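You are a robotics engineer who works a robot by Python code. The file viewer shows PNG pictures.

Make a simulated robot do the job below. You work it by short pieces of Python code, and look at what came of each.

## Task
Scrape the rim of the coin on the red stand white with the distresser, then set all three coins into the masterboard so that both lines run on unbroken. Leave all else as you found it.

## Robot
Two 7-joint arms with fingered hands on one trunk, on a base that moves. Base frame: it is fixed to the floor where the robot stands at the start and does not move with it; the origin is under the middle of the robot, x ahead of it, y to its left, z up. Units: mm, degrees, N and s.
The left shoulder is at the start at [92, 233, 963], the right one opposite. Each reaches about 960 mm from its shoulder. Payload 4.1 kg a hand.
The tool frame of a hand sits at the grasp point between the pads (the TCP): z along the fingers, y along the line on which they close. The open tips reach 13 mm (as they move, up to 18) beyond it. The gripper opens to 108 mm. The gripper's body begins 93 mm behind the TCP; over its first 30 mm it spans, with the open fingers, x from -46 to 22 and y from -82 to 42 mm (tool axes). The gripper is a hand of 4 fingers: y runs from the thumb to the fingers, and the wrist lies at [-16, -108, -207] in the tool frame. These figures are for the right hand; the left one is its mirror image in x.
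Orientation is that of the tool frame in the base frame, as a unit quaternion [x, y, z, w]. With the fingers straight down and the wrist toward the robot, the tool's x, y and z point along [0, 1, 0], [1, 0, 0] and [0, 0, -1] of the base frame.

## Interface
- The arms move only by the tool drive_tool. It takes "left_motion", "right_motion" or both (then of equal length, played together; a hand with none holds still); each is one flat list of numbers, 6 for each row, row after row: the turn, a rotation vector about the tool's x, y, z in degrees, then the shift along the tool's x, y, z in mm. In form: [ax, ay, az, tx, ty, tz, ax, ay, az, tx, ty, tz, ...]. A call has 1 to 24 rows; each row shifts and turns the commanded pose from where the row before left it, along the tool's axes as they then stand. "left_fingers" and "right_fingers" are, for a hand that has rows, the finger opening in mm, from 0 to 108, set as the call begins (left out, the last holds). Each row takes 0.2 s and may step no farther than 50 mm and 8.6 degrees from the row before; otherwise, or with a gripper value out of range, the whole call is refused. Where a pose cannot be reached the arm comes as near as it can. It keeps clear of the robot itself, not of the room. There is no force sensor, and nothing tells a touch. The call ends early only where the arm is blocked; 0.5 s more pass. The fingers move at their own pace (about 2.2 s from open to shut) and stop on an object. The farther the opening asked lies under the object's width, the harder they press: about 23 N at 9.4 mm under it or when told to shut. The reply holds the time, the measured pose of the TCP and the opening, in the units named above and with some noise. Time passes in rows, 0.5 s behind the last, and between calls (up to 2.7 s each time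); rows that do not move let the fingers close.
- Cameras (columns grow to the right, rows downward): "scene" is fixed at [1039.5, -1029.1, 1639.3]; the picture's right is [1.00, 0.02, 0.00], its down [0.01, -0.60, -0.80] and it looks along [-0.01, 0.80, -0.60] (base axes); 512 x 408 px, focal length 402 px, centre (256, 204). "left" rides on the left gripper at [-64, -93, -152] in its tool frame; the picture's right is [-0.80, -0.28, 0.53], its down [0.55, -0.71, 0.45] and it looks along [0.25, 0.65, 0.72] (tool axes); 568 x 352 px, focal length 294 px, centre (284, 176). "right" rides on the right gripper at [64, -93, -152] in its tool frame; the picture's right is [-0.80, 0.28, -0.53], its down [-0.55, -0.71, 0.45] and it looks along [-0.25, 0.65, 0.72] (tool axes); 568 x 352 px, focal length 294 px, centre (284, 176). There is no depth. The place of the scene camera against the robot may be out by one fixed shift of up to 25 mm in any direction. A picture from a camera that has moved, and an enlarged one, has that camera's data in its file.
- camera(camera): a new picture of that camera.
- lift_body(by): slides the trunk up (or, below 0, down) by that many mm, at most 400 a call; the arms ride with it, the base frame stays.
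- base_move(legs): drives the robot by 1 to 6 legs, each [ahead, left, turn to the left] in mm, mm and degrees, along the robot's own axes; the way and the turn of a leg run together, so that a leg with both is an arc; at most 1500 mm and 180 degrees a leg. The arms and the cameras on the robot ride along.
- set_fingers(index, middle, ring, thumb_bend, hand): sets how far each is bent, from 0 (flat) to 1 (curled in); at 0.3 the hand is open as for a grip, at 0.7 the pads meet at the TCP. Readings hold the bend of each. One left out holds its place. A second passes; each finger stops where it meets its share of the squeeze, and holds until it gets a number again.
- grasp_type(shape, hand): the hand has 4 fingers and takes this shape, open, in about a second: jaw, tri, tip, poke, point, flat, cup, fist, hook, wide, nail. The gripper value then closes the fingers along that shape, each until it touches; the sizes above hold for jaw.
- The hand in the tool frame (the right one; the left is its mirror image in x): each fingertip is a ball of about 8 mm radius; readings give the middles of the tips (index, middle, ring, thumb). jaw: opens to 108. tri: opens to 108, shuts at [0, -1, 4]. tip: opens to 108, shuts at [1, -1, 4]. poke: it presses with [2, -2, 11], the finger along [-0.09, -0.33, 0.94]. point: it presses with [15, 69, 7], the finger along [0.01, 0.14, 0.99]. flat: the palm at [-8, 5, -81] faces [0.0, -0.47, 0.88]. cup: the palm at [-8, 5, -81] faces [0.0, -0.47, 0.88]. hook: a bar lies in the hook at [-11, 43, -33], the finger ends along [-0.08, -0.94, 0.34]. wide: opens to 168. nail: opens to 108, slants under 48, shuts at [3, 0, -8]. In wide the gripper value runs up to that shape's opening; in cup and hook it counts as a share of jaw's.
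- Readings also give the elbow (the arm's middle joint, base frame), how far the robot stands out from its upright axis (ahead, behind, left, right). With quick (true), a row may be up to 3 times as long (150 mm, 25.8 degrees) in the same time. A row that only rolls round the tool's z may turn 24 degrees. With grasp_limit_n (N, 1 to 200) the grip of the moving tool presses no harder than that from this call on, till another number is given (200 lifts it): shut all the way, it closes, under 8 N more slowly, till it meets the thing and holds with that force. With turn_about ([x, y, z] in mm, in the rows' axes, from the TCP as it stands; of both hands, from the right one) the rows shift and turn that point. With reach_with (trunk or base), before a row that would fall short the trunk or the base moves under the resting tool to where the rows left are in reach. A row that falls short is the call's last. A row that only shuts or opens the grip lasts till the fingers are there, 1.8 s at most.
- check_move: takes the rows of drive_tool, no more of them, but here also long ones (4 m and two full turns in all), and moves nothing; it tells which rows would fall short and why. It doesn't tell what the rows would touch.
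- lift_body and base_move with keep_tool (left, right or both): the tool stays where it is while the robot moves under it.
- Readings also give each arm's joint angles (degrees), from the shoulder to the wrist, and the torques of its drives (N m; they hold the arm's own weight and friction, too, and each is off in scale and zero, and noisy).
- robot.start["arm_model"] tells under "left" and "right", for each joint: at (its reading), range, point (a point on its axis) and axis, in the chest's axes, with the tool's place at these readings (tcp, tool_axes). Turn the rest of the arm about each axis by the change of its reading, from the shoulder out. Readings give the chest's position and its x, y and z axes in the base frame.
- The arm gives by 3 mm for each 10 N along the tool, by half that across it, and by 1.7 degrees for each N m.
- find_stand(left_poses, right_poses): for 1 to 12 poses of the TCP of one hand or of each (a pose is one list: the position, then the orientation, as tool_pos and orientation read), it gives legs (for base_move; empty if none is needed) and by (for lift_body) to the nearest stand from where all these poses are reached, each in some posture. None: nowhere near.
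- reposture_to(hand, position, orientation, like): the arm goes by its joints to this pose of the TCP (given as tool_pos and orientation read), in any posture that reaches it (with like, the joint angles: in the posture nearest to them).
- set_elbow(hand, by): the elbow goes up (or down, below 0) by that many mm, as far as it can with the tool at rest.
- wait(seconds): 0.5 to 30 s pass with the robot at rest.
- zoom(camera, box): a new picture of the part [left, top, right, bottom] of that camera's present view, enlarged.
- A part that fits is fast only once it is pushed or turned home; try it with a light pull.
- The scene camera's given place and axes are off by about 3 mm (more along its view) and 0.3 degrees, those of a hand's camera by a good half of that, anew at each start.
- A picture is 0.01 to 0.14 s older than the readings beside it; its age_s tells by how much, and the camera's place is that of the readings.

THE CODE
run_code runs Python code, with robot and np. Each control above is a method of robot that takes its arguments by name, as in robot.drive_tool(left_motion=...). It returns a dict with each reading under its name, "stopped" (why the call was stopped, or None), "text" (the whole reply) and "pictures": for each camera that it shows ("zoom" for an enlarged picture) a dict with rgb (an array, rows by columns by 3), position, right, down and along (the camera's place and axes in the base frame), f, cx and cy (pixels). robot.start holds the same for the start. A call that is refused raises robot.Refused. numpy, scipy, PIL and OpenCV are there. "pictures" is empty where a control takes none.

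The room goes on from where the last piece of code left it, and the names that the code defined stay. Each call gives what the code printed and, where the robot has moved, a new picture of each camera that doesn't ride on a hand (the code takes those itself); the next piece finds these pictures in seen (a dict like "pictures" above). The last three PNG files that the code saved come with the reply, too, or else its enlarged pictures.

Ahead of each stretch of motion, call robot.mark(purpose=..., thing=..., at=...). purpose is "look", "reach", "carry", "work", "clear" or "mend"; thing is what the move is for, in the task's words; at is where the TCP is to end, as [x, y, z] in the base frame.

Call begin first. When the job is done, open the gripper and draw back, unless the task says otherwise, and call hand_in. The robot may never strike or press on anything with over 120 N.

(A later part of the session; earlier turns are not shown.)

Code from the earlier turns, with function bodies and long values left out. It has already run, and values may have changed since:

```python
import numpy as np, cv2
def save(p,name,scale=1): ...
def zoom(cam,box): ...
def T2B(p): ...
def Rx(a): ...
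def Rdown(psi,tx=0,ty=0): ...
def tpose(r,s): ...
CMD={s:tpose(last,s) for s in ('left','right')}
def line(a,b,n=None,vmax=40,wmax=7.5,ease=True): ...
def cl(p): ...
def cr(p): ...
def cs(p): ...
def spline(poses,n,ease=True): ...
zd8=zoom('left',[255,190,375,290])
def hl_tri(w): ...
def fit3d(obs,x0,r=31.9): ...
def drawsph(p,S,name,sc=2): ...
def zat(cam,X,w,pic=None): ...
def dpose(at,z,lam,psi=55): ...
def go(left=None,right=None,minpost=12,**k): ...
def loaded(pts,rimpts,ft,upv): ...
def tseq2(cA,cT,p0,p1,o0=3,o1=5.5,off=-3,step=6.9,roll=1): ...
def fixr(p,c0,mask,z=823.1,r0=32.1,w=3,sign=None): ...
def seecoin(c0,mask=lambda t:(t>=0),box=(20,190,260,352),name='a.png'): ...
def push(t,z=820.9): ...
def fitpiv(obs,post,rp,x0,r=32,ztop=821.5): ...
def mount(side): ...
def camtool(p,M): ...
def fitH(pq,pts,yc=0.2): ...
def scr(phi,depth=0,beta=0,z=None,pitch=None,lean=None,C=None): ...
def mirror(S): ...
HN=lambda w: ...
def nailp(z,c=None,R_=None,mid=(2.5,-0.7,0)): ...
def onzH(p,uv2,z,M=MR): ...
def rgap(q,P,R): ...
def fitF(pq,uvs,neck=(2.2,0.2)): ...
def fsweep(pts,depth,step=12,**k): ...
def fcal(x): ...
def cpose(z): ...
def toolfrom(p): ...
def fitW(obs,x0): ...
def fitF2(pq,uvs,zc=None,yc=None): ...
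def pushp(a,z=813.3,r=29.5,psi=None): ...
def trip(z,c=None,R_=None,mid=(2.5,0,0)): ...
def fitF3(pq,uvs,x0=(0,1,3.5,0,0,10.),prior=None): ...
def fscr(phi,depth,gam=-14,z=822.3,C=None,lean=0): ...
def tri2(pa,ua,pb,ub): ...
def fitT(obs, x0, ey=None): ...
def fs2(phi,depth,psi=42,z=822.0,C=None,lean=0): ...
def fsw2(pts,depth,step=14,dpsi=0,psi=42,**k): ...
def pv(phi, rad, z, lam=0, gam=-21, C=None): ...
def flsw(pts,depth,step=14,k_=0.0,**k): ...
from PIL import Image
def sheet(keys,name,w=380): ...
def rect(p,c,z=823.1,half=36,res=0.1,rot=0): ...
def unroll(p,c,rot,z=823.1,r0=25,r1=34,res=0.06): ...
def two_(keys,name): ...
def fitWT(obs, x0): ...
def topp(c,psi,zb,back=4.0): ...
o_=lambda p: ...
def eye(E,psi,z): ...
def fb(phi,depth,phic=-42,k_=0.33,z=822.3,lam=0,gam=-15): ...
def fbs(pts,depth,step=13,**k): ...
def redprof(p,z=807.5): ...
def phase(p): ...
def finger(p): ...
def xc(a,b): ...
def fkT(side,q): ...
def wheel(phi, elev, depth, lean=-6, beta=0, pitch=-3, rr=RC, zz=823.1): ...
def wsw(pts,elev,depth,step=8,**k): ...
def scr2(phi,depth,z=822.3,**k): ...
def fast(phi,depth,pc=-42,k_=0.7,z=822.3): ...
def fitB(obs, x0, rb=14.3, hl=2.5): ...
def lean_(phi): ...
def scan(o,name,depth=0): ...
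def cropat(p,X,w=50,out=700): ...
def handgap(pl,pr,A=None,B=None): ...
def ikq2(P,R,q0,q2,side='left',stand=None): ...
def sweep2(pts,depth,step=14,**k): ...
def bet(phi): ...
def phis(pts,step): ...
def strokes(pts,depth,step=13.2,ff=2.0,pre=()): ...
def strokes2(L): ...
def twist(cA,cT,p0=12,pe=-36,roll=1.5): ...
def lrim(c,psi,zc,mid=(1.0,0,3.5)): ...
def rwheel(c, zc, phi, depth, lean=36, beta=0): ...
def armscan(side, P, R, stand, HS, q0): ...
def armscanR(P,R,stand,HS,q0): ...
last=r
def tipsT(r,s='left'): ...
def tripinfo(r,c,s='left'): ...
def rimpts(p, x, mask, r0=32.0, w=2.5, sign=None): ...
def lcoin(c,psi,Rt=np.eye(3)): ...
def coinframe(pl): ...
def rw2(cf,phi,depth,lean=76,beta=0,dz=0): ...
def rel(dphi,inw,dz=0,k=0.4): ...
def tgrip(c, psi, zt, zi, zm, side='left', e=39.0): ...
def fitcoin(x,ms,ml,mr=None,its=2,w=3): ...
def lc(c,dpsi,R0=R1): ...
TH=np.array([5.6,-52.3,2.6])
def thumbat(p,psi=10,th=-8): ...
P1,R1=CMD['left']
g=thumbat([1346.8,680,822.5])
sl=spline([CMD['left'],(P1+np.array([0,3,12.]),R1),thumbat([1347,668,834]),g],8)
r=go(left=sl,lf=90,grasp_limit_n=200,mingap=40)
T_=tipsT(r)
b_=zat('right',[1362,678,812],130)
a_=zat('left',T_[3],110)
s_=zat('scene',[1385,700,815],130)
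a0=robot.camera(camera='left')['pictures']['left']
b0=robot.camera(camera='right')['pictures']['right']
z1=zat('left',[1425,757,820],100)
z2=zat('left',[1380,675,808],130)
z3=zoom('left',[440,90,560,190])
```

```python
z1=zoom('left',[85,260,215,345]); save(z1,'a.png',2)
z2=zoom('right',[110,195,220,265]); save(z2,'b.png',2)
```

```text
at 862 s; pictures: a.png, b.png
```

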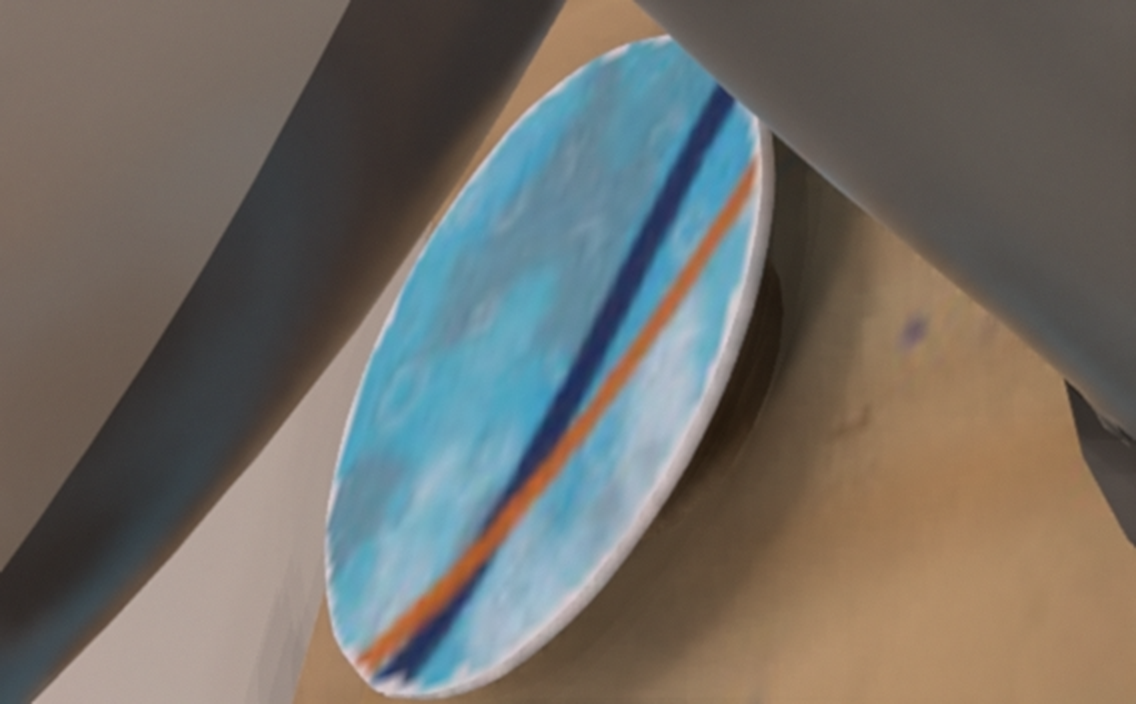

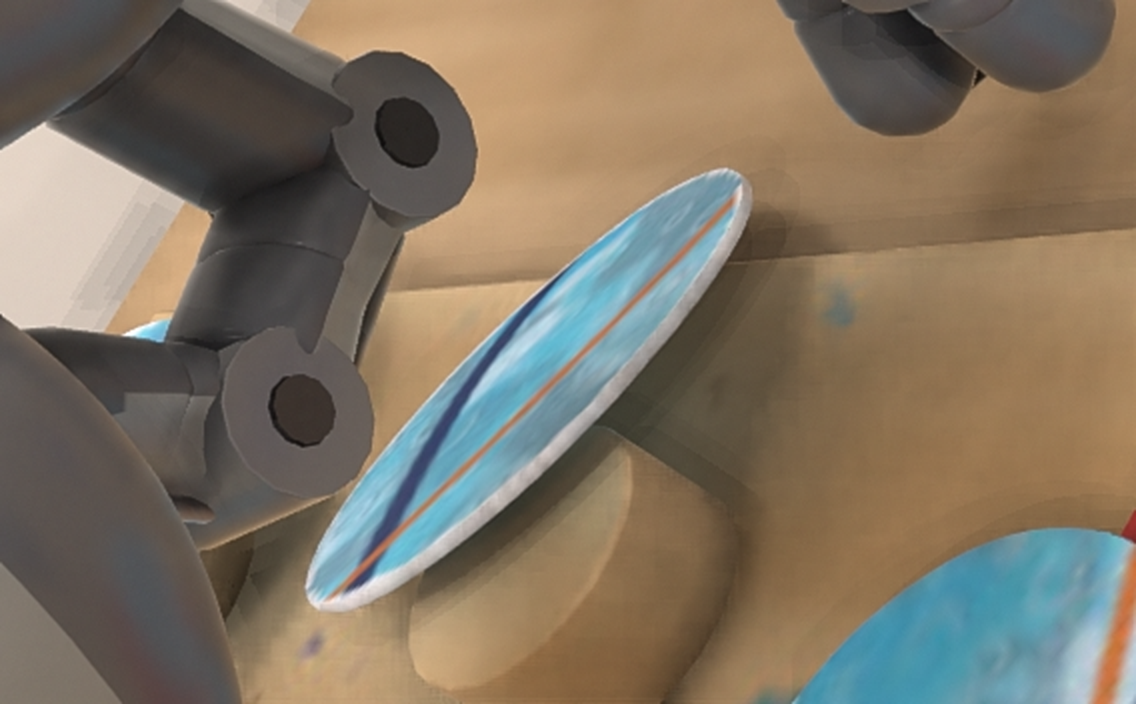

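```python
s0=robot.camera(camera='scene')['pictures']['scene']; save(s0,'s.png',2)
st=robot.start['pictures']['scene']; save(st,'a.png',2)
```

```text
at 862 s; pictures: s.png, a.png
```

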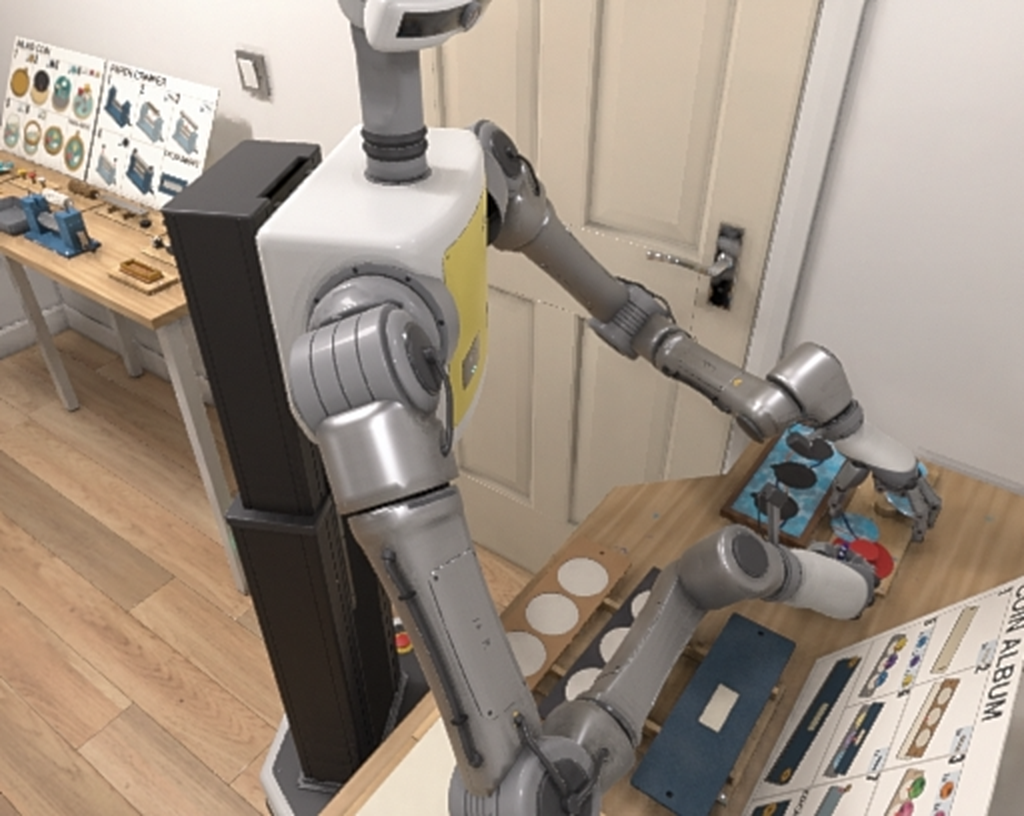

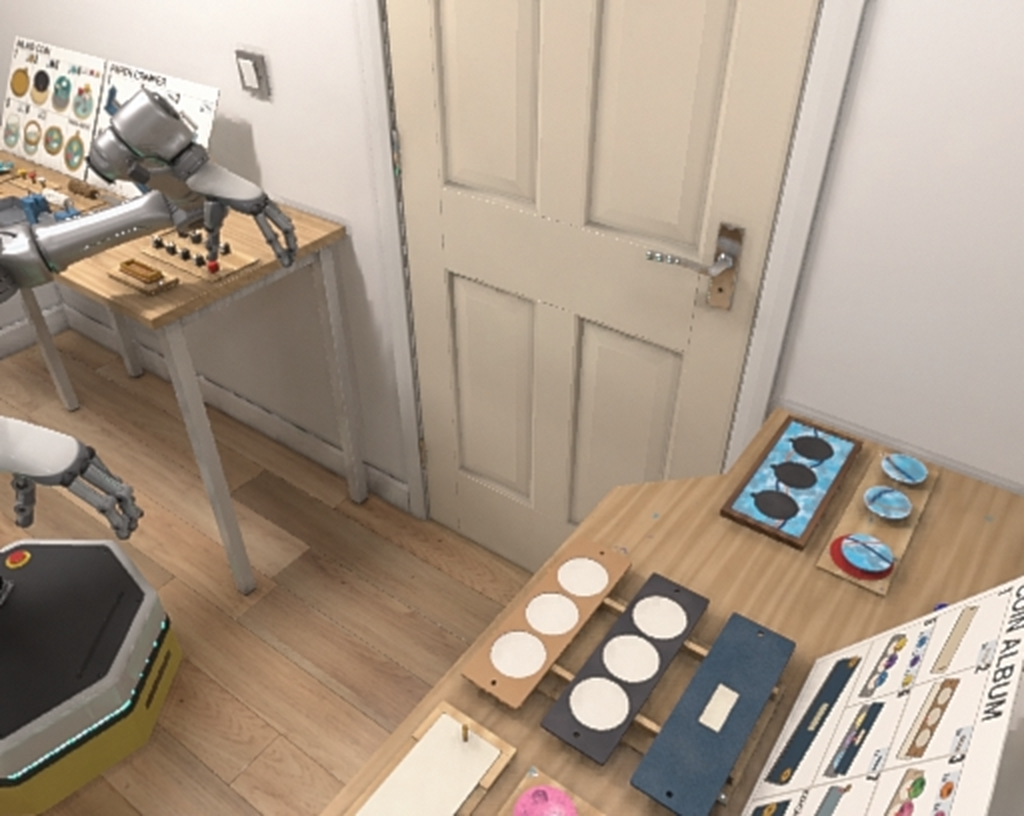

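```python
import os,glob,time
print(os.getcwd())
fs=sorted(glob.glob('*.png'),key=os.path.getmtime)
print([(f,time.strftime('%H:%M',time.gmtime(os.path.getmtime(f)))) for f in fs])
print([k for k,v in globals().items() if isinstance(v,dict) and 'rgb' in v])
```

```text
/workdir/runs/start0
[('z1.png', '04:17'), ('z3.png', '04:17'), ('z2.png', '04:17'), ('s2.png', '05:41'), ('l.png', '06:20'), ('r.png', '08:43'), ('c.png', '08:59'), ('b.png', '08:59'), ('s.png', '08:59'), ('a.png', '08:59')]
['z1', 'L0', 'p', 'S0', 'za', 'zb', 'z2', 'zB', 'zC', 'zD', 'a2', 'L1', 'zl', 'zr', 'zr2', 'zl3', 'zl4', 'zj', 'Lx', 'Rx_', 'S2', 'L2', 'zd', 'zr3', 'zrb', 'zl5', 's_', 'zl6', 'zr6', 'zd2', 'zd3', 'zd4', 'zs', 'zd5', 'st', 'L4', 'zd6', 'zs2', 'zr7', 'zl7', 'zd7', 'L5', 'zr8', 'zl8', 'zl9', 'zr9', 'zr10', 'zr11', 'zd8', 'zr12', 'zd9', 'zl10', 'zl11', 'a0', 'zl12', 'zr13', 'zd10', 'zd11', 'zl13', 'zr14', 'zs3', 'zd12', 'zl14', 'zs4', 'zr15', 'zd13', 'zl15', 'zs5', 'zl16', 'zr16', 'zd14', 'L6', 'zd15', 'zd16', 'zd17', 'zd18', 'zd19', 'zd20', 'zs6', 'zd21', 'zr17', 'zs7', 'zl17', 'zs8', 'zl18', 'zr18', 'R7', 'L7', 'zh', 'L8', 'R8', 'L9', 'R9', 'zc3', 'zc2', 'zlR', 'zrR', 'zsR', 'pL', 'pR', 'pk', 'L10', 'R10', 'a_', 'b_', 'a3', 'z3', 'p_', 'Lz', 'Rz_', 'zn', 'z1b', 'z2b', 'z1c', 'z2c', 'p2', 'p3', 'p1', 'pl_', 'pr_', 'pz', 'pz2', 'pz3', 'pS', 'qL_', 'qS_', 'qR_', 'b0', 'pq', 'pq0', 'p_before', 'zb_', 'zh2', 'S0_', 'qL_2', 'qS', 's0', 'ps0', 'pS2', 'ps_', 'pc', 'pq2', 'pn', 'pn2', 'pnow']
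at 862 s; pictures: none, as the robot has not moved
```

```python
from PIL import ImageDraw
def sheet(names,fn,cols=4,w=426,h=264):
    rows=(len(names)+cols-1)//cols; im=Image.new('RGB',(cols*w,rows*h))
    for i,n in enumerate(names):
        t=Image.fromarray(globals()[n]['rgb']).resize((w,h),Image.LANCZOS); ImageDraw.Draw(t).text((4,4),n,fill=(255,255,0)); im.paste(t,((i%cols)*w,(i//cols)*h))
    im.save(fn)
sheet(['zd','zd2','zd3','zd4','zd5','zd6','zd7','zd8','zd9','zd10','zd11','zd12','zd13','zd14','zd15','zd16'],'a.png')
sheet(['zd17','zd18','zd19','zd20','zd21','zn','pz','pz2','pz3','pq','pq0','pq2','pn','pn2','pc','zb_'],'b.png')
```

```text
at 862 s; pictures: a.png, b.png
```

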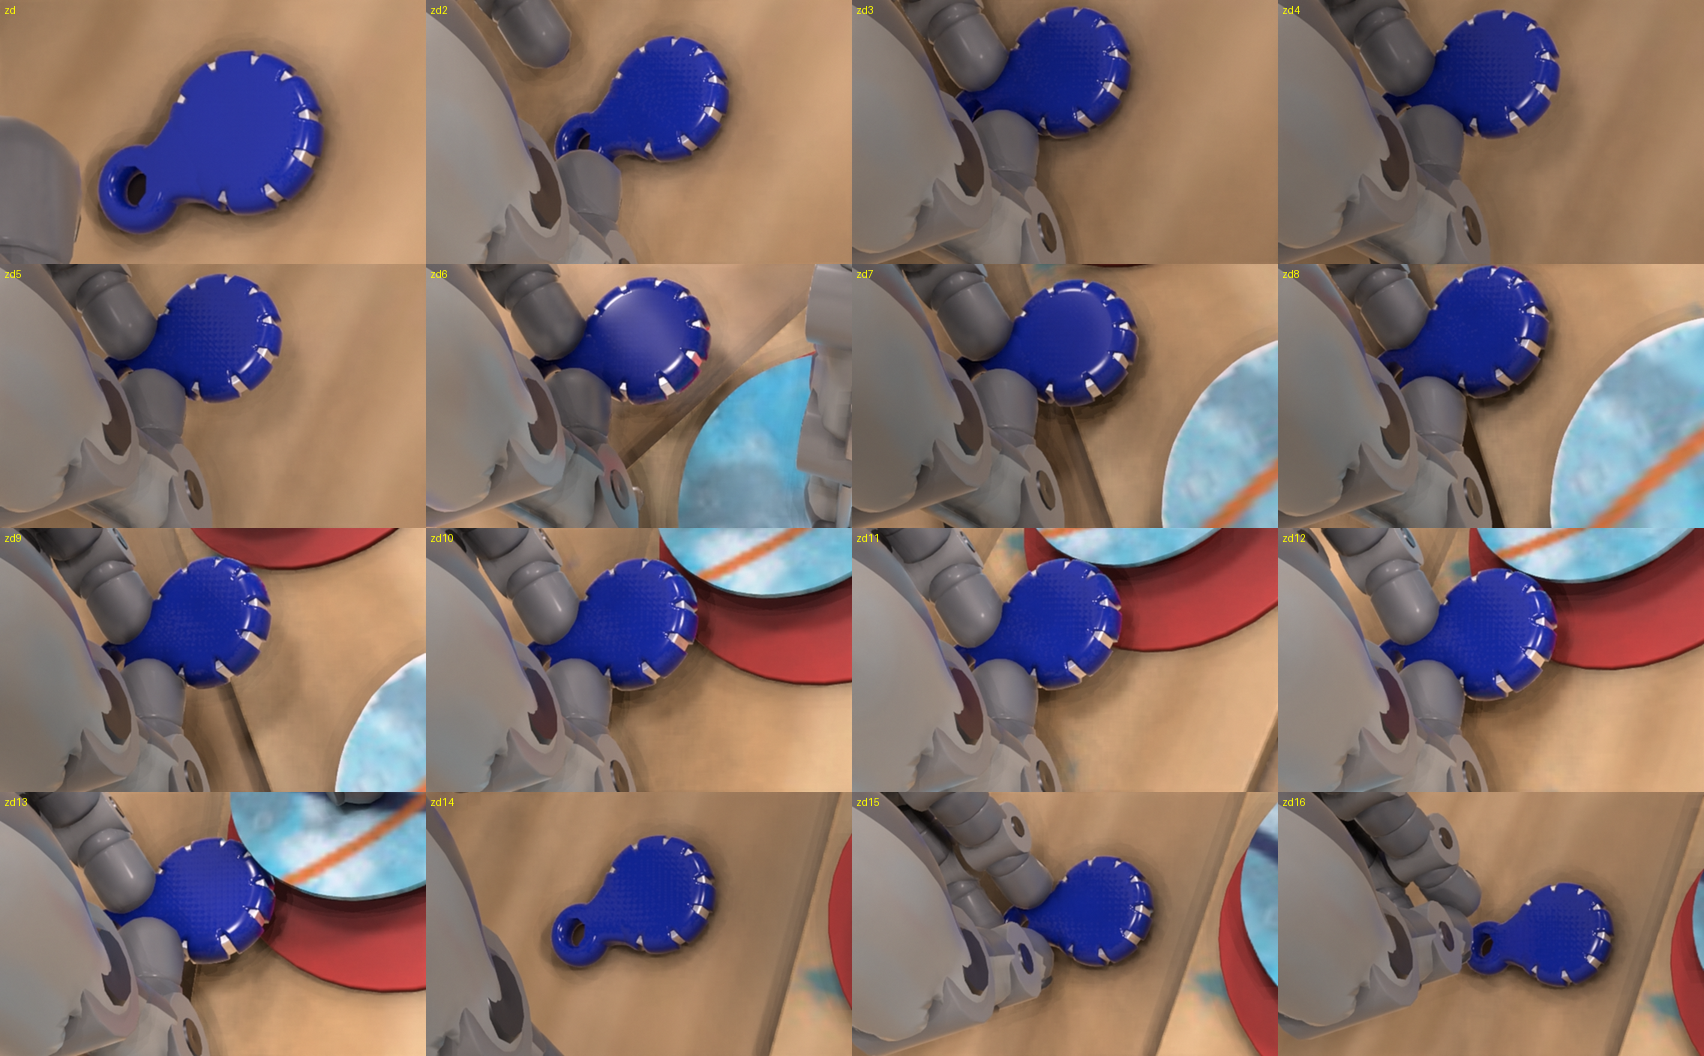

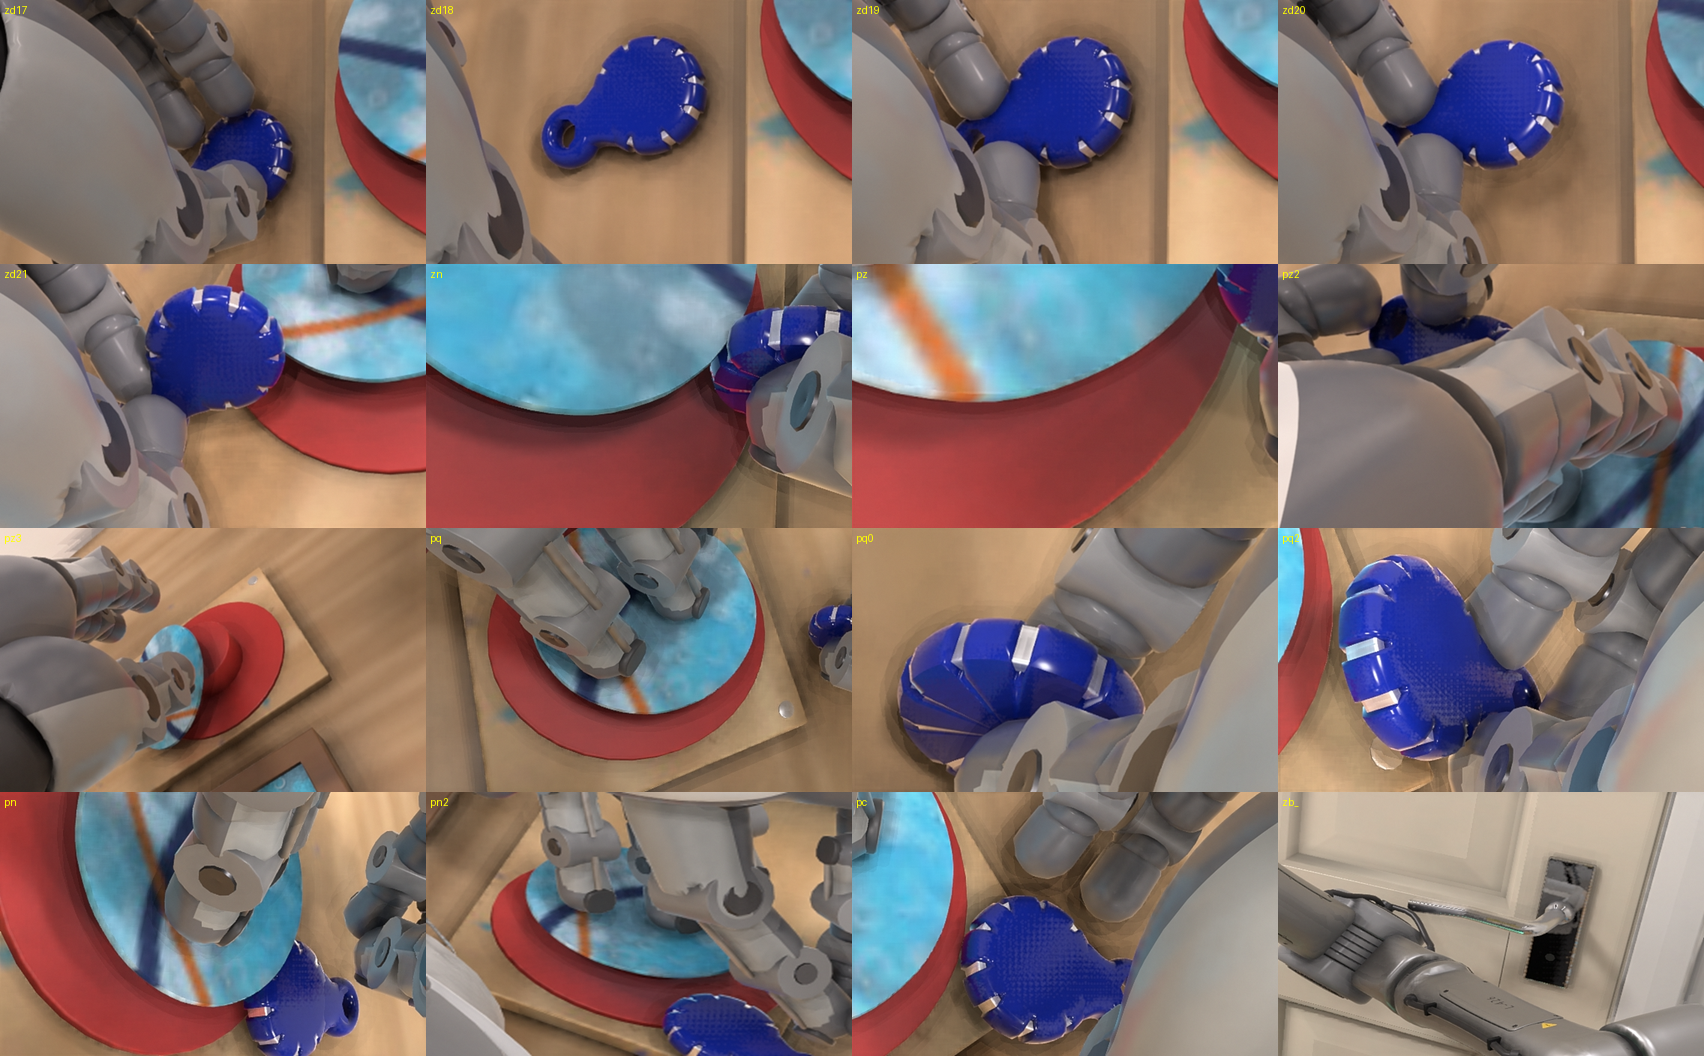

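```python
sheet(['zc2','zc3','zh','zh2','zl','zr','zr2','zl3','zl4','zj','zr3','zrb','zl5','zl6','zr6','zs'],'a.png')
save(zd8,'b.png',2)
z2=zoom('right',[128,205,222,263]); 
im=Image.fromarray(z2['rgb']); im=im.resize((im.width*3,im.height*3),Image.LANCZOS); im.save('c.png')
```

```text
at 862 s; pictures: a.png, b.png, c.png
```

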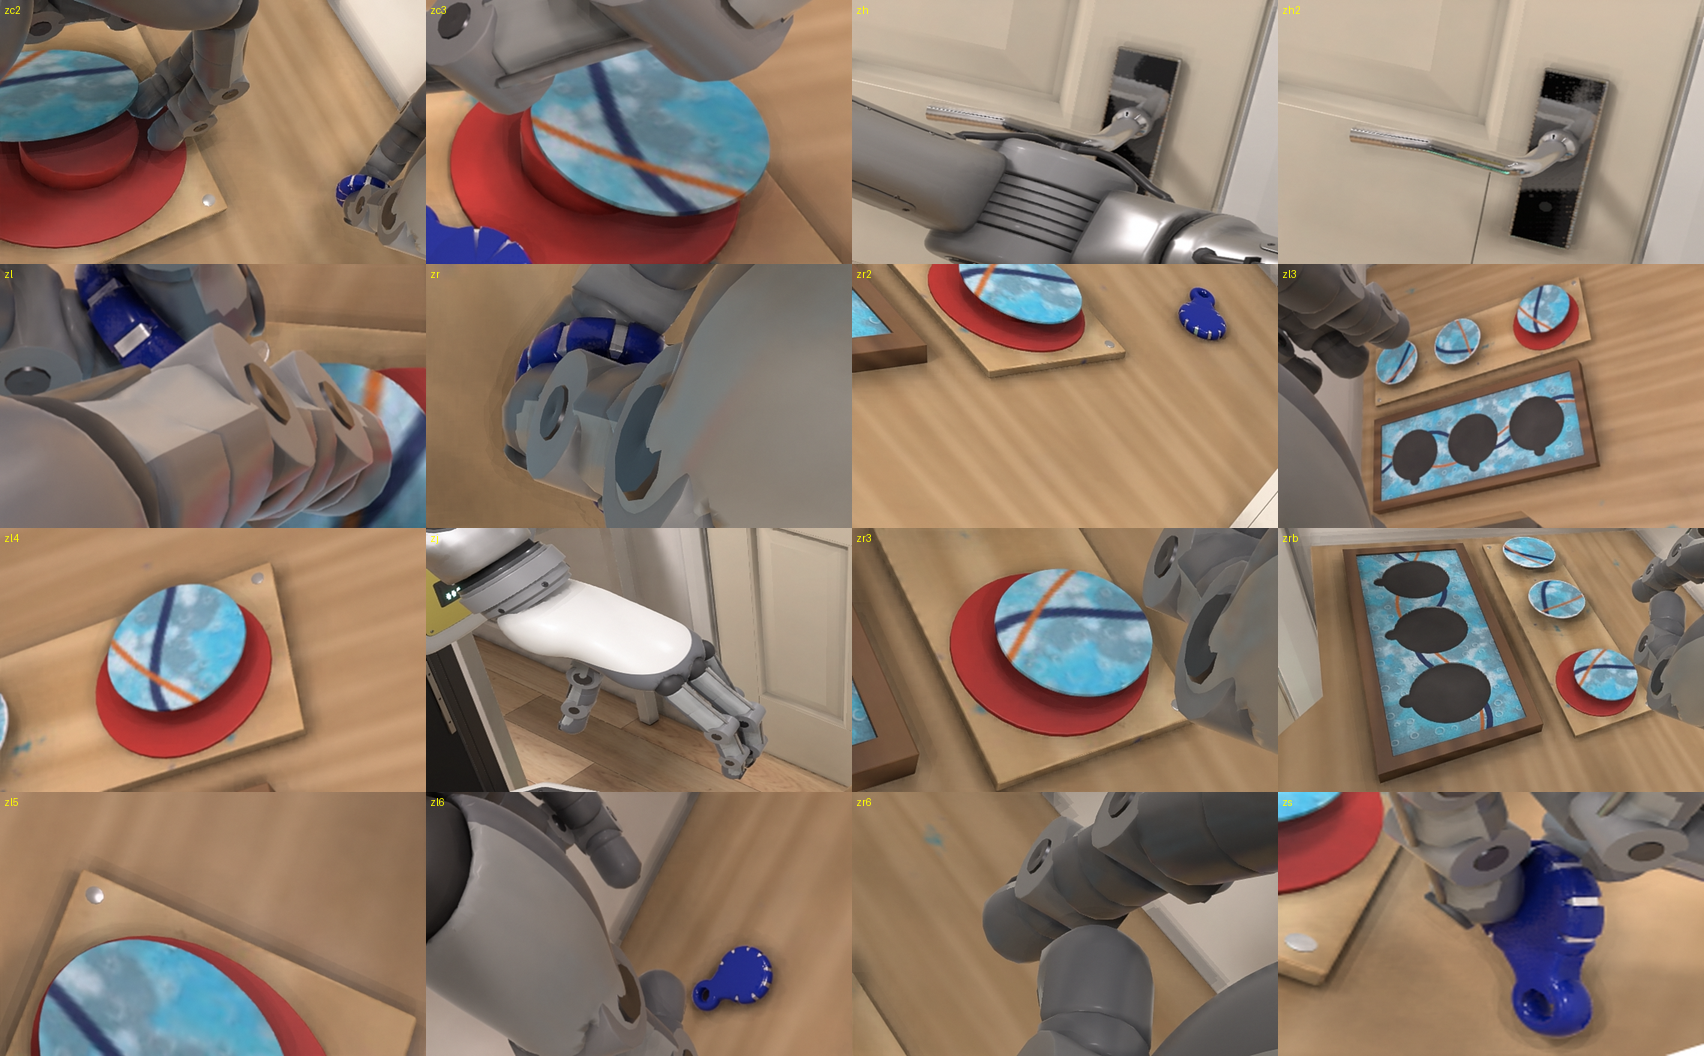

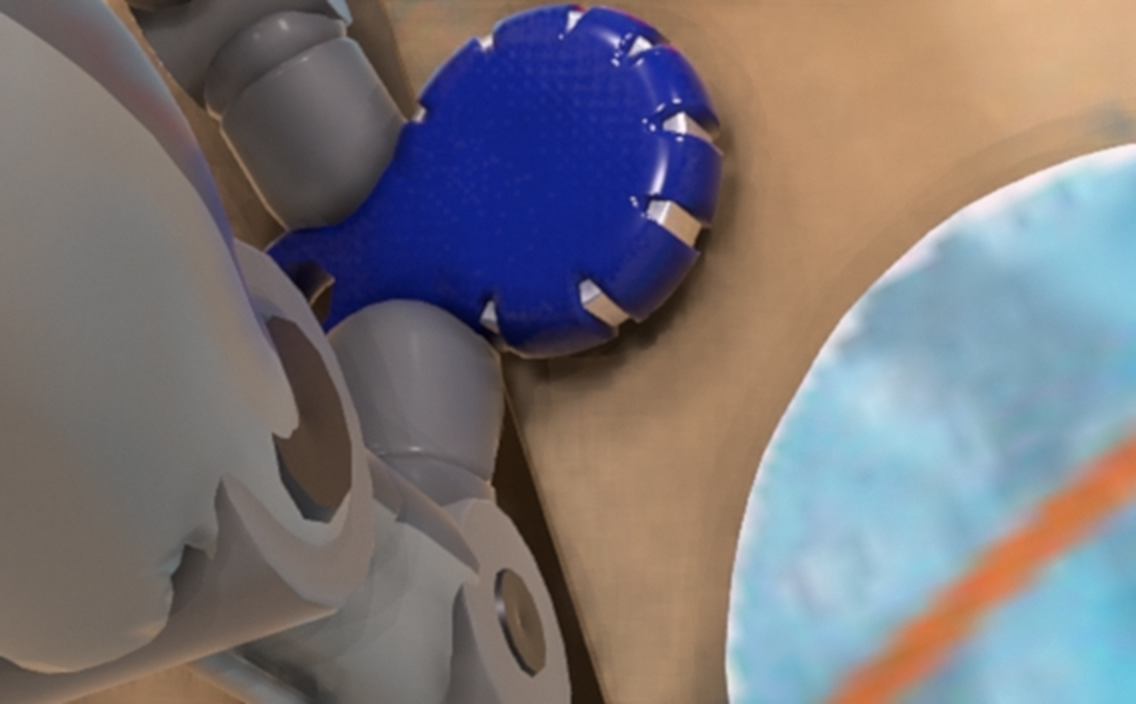

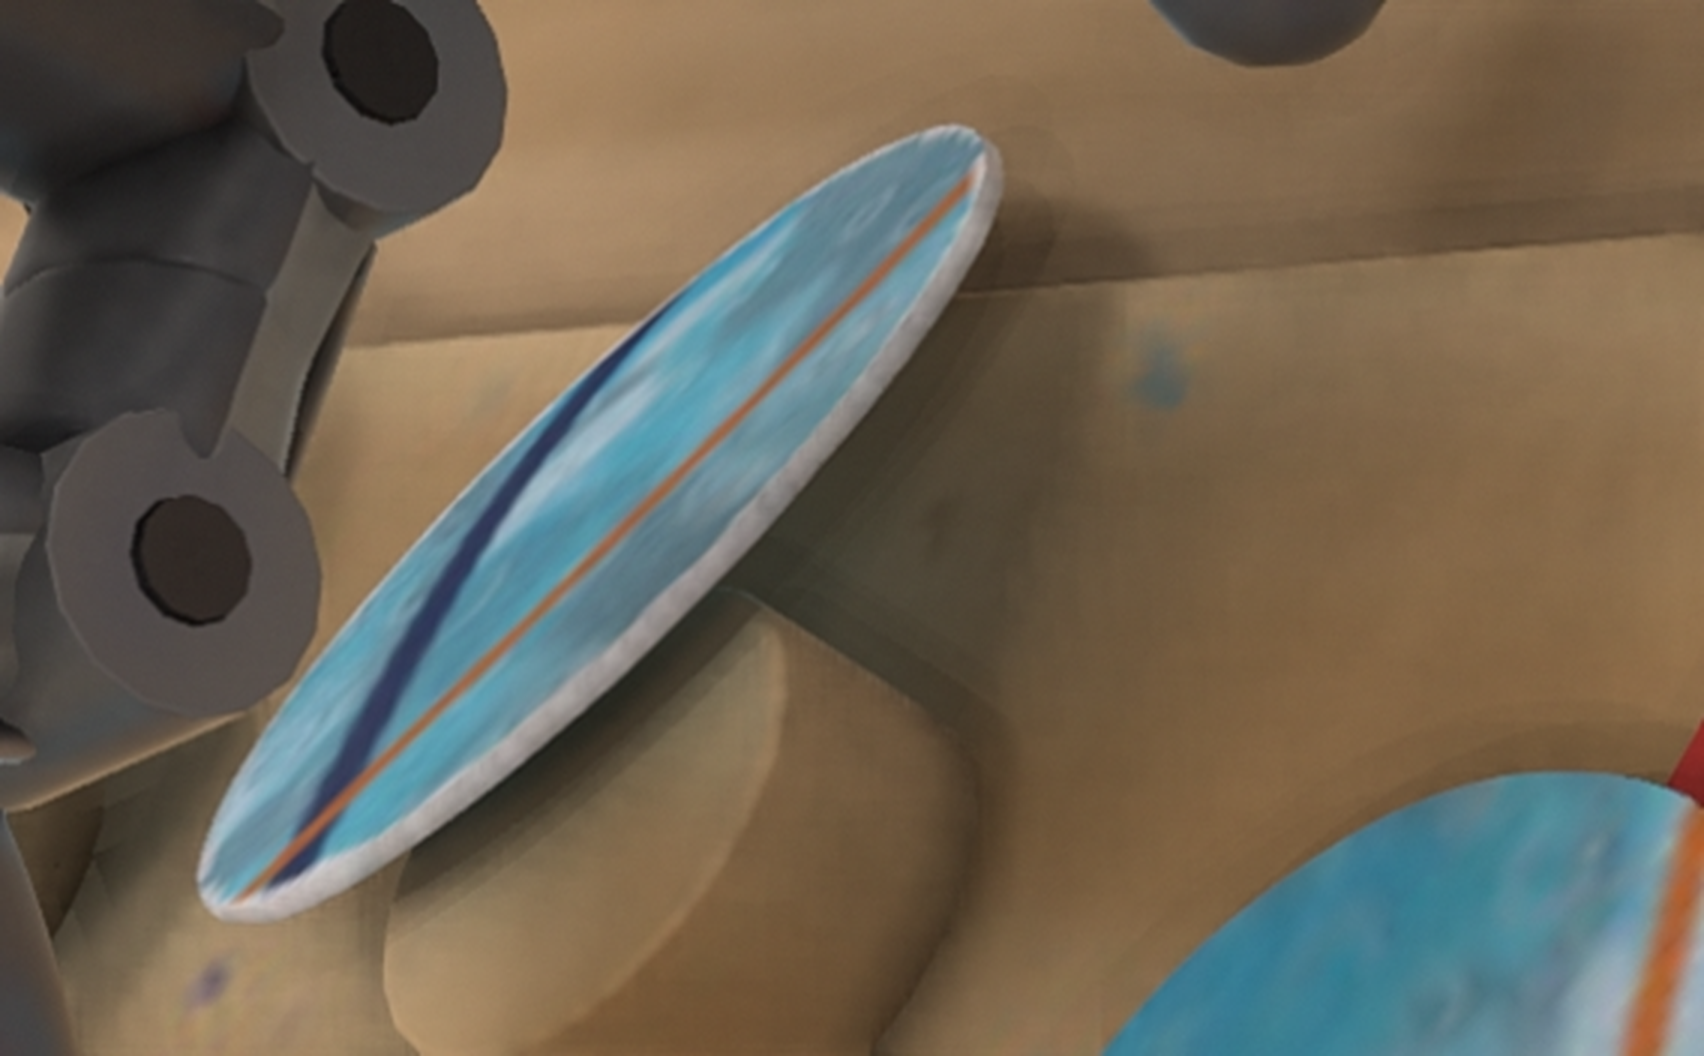

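```python
r=last
print({k:v for k,v in r.items() if k.startswith('left') and k not in('pictures',)})
print({k:v for k,v in r.items() if k.startswith('right') and k not in('pictures',)})
print(tipsT(r,'left').round(1)); print(tpose(r,'right'))
```

```text
{'left_tool_pos': [1539.4, -229.9, 832.0], 'left_orientation': [0.839, 0.54, 0.036, 0.057], 'left_gripper_width': 90.9, 'left_shape': 'tri', 'left_bend': [0.37, 0.37, 0.95, 0.36], 'left_fingertips': [[-9.0, 53.2, 4.3], [10.0, 52.3, 3.8], [27.0, -6.7, -60.0], [6.4, -51.7, 2.8]], 'left_joint angles': [32.7, 26.4, -47.4, 102.2, 12.1, -67.9, 45.0], 'left_joint torques': [10.53, 3.48, 8.67, 7.01, -1.21, 0.63, 0.04], 'left_elbow': [1218.8, 105.3, 948.4], "left joints allow a turn about the tool's z of": [220.0, -110.0]}
{'right_tool_pos': [1467.0, -320.4, 858.7], 'right_orientation': [0.77, 0.373, 0.431, -0.285], 'right_gripper_width': 2.7, 'right_shape': 'tip', 'right_bend': [0.73, 1.0, 1.0, 0.67], 'right_fingertips': [[3.3, 0.2, 1.2], [-9.7, -1.5, -63.4], [-26.5, -3.5, -70.5], [0.3, -15.4, 4.3]], 'right_joint angles': [24.0, 35.9, -60.8, 108.9, -17.5, -45.8, 144.2], 'right_joint torques': [13.02, 5.52, 9.4, 5.57, -1.44, 0.33, -0.06], 'right_elbow': [1053.1, -678.3, 943.5]}
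[[1452.9  682.9  834.9]
 [1448.7  701.4  835.3]
 [1379.7  706.6  890.5]
 [1347.7  679.9  822.3]]
(array([1390.47,  566.87,  858.7 ]), array([[ 0.1 ,  0.99, -0.06],
       [ 0.47,  0.  ,  0.88],
       [ 0.88, -0.12, -0.47]]))
at 862 s; pictures: none, as the robot has not moved
```

```python
robot.mark(purpose='mend',thing='coin of the red stand',at=list(T2B([1398,689,821])))
r=robot.set_fingers(index=0.60,middle=0.60,hand='left'); last=r
print(r['left_bend'],r['left_fingertips'],r['left_gripper_width'],r['left_shape']); print(tipsT(r,'left').round(1))
s_=zat('scene',[1385,690,820],90); save(s_,'s.png',2)
b_=zat('right',[1385,685,820],200); save(b_,'b.png',2)
a_=zat('left',[1385,685,815],260); save(a_,'a.png',2)
```

```text
[0.59, 0.6, 0.95, 0.37] [[-8.5, 22.2, 5.9], [9.9, 22.3, 4.2], [27.0, -6.7, -60.0], [6.4, -51.7, 2.8]] 60.2 fingers
[[1422.3  679.   827.9]
 [1418.9  697.1  829.6]
 [1379.2  707.6  889.3]
 [1347.1  680.8  821.1]]
at 863 s; pictures: scene, s.png, b.png, a.png
```

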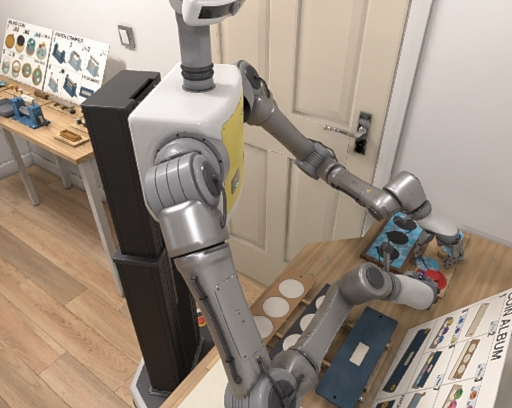

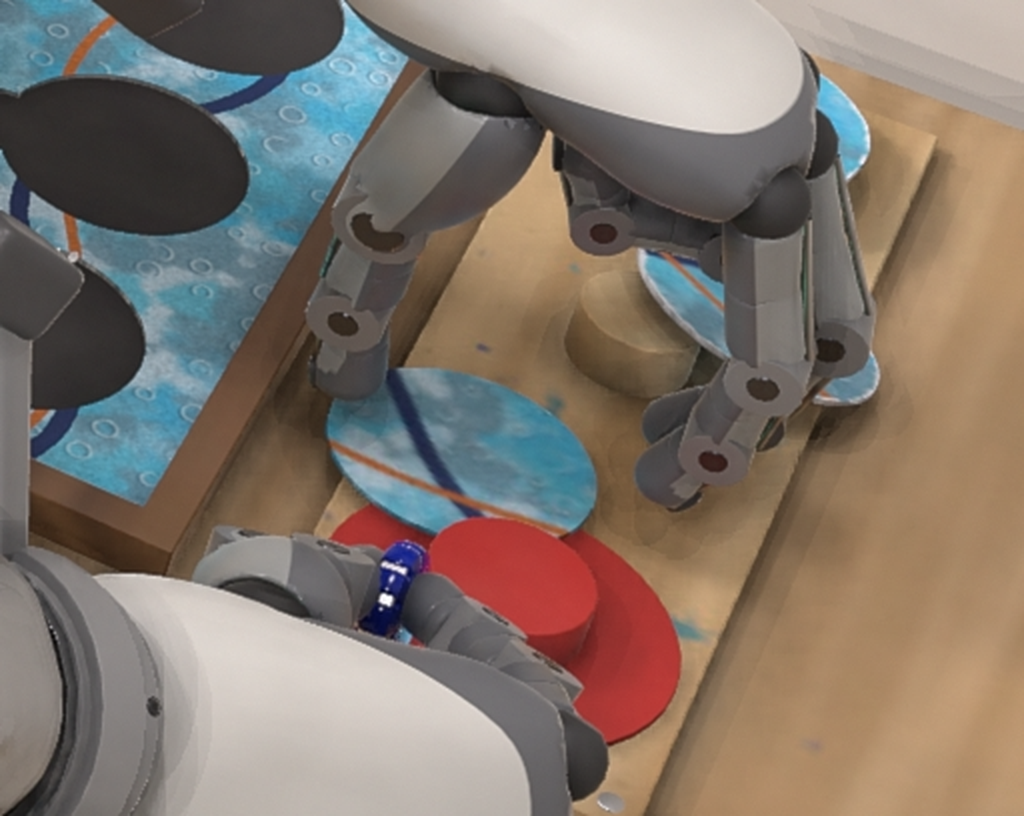

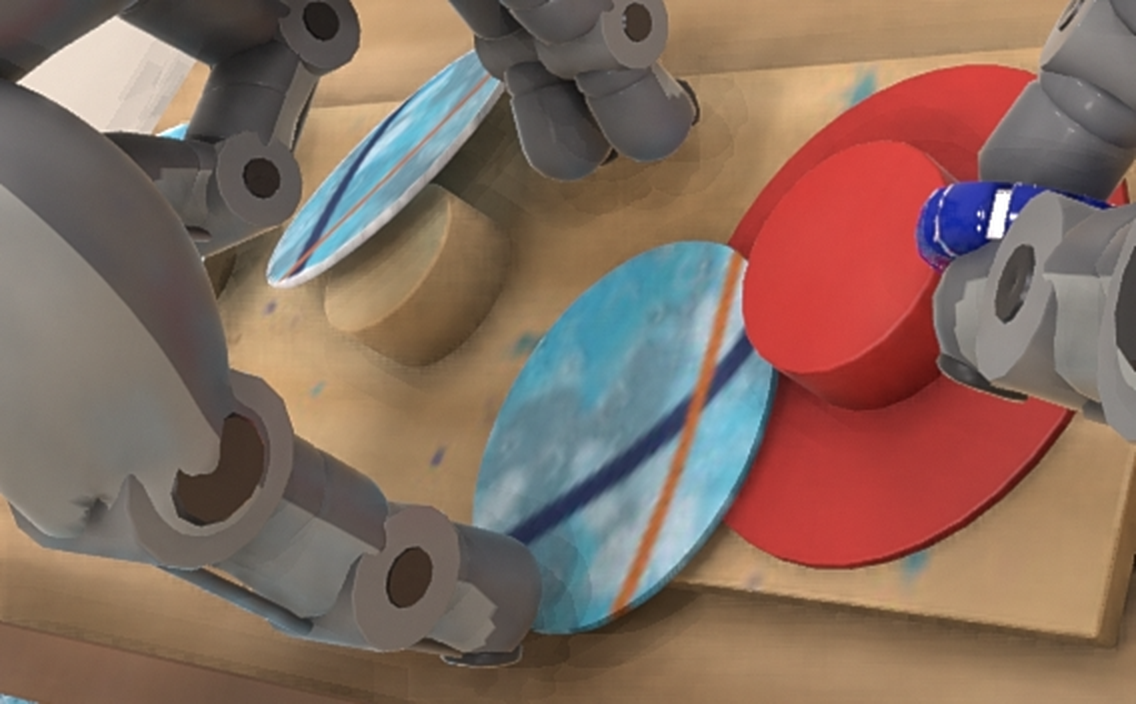

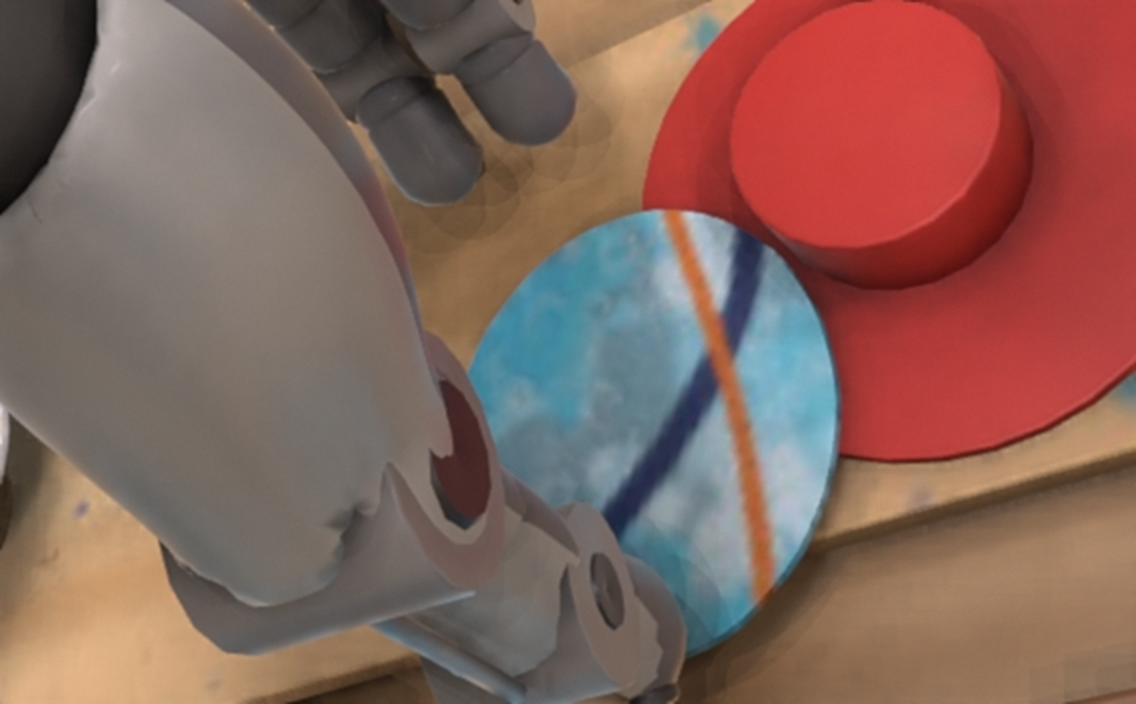

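```python
r=go(left=line(CMD['left'],thumbat([1347.0,679.0,813.2]),n=5),mingap=30)
print(r['left_bend'],r['left_fingertips']); print(tipsT(r,'left').round(1))
s_=zat('scene',[1385,690,820],90); save(s_,'s.png',2)
b_=zat('right',[1385,685,820],200); save(b_,'b.png',2)
a_=zat('left',[1385,685,815],260); save(a_,'a.png',2)
```

```text
left elbow at end [945 775 945] least gap to wall/handle 81 53 ik err 0
{'time': 864.8, 'stopped': None}
left T [1398.3   680.12  822.2 ] psi 10.0 z [ 13.2   2.  -99.1] w 60.5 q [ 32.  26. -48. 101.  11. -67.  45.] elbow [941. 775. 949.]
right T [1390.47  566.87  858.6 ] psi 0.3 z [ -5.9  88.3 -46.6] w 2.7 q [ 24.  36. -61. 109. -18. -46. 144.] elbow [1252.   37.  944.]
left err [-0.32 -2.29 -0.85] [-0.22  0.3   0.02]
[0.59, 0.6, 0.95, 0.38] [[-8.5, 22.2, 5.9], [9.3, 20.9, 4.0], [27.0, -6.7, -60.0], [6.4, -51.7, 2.8]]
[[1422.2  675.7  819.3]
 [1417.6  693.   821. ]
 [1379.1  704.3  880.7]
 [1347.1  677.5  812.5]]
at 865 s; pictures: scene, s.png, b.png, a.png
```

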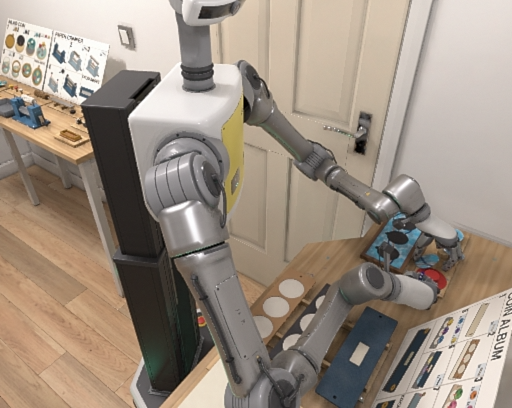

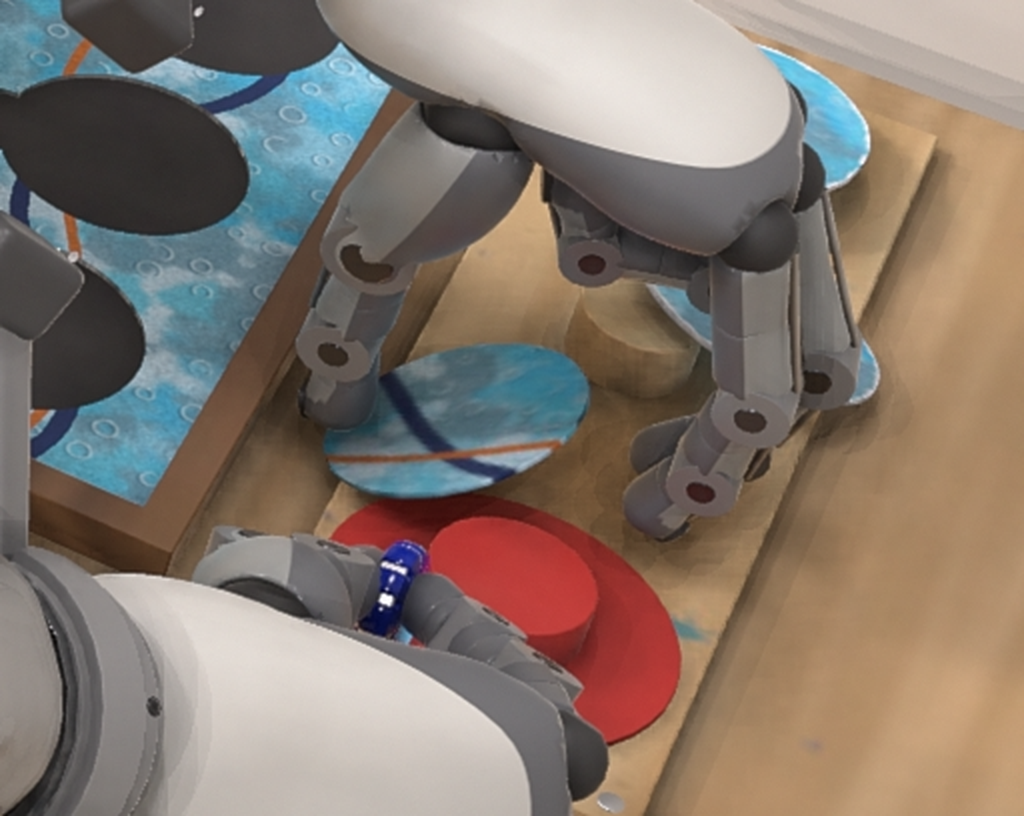

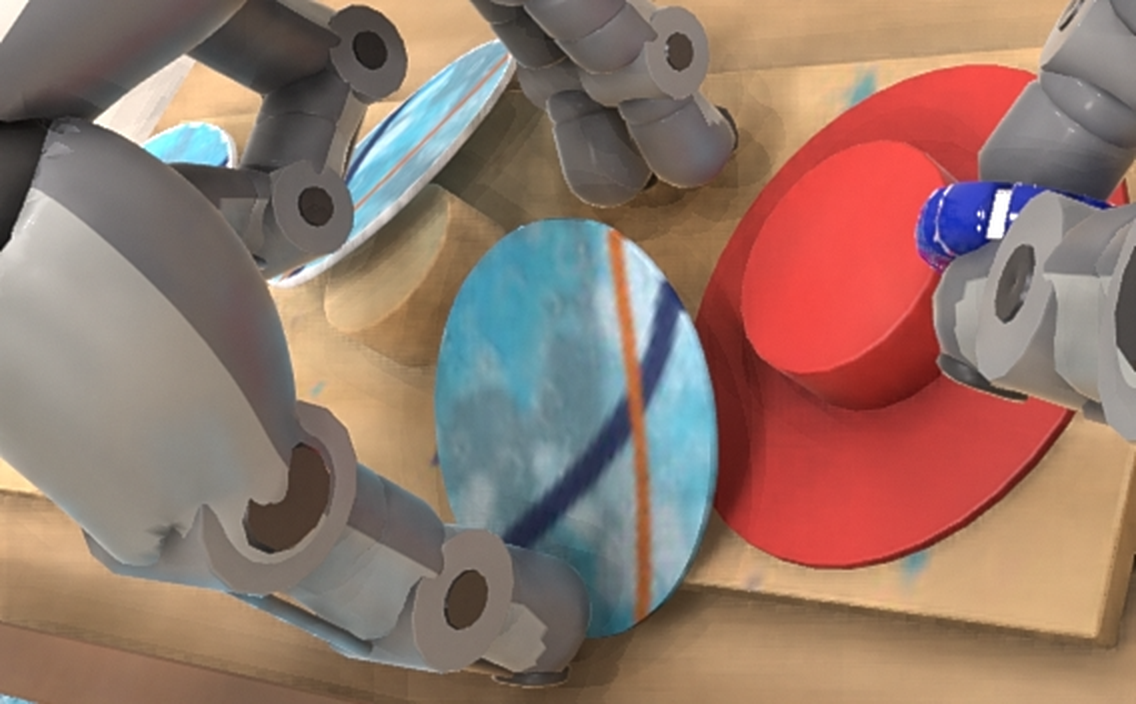

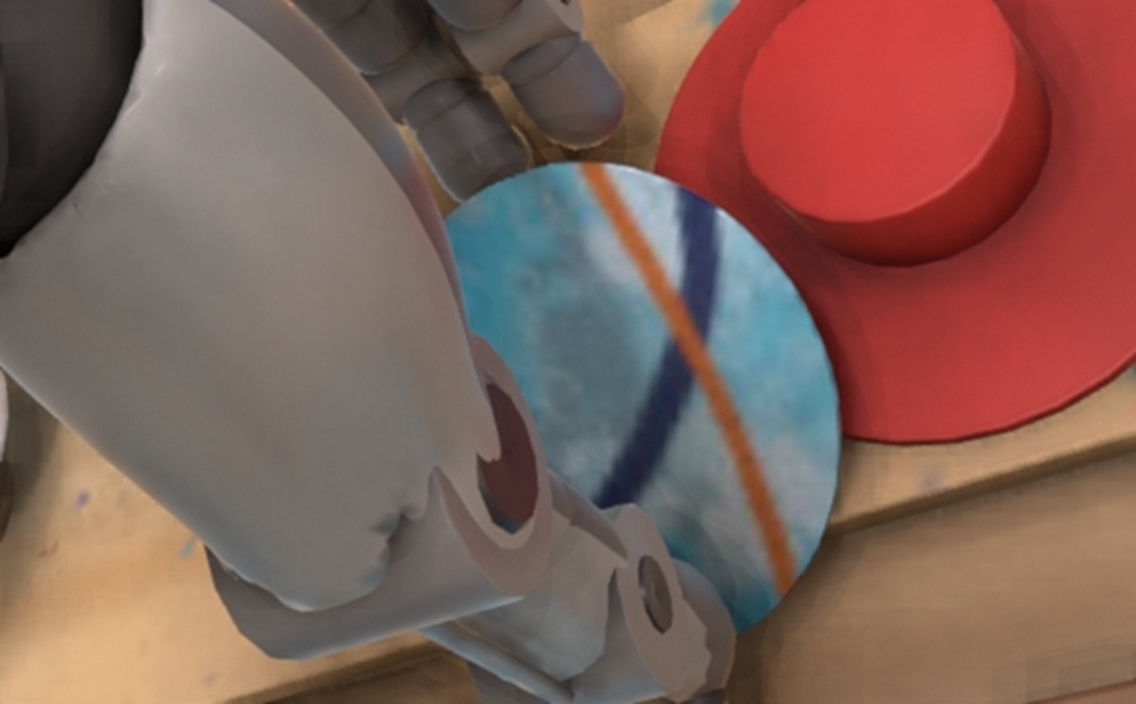

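```python
ps=[(330,452),(345,478),(400,498),(470,492),(540,462),(580,425),(590,390),(575,360),(520,345),(460,349),(410,365)]
pr=[(438,400),(450,320),(490,255),(530,225),(570,218),(615,230),(665,272),(700,335),(717,420),(712,510),(685,580),(650,622),(610,636)]
pl=[(470,197),(520,172),(580,162),(650,173),(720,208),(780,265),(822,340),(840,420),(832,505),(795,580),(760,617)]
x,R_=fit3d([(cs(s_),ps),(cr(b_),pr),(cl(a_),pl)],np.array([1375,679,817,0,-30.]),r=32.05) if False else (None,None)
```

```text
at 865 s; pictures: none, as the robot has not moved
```

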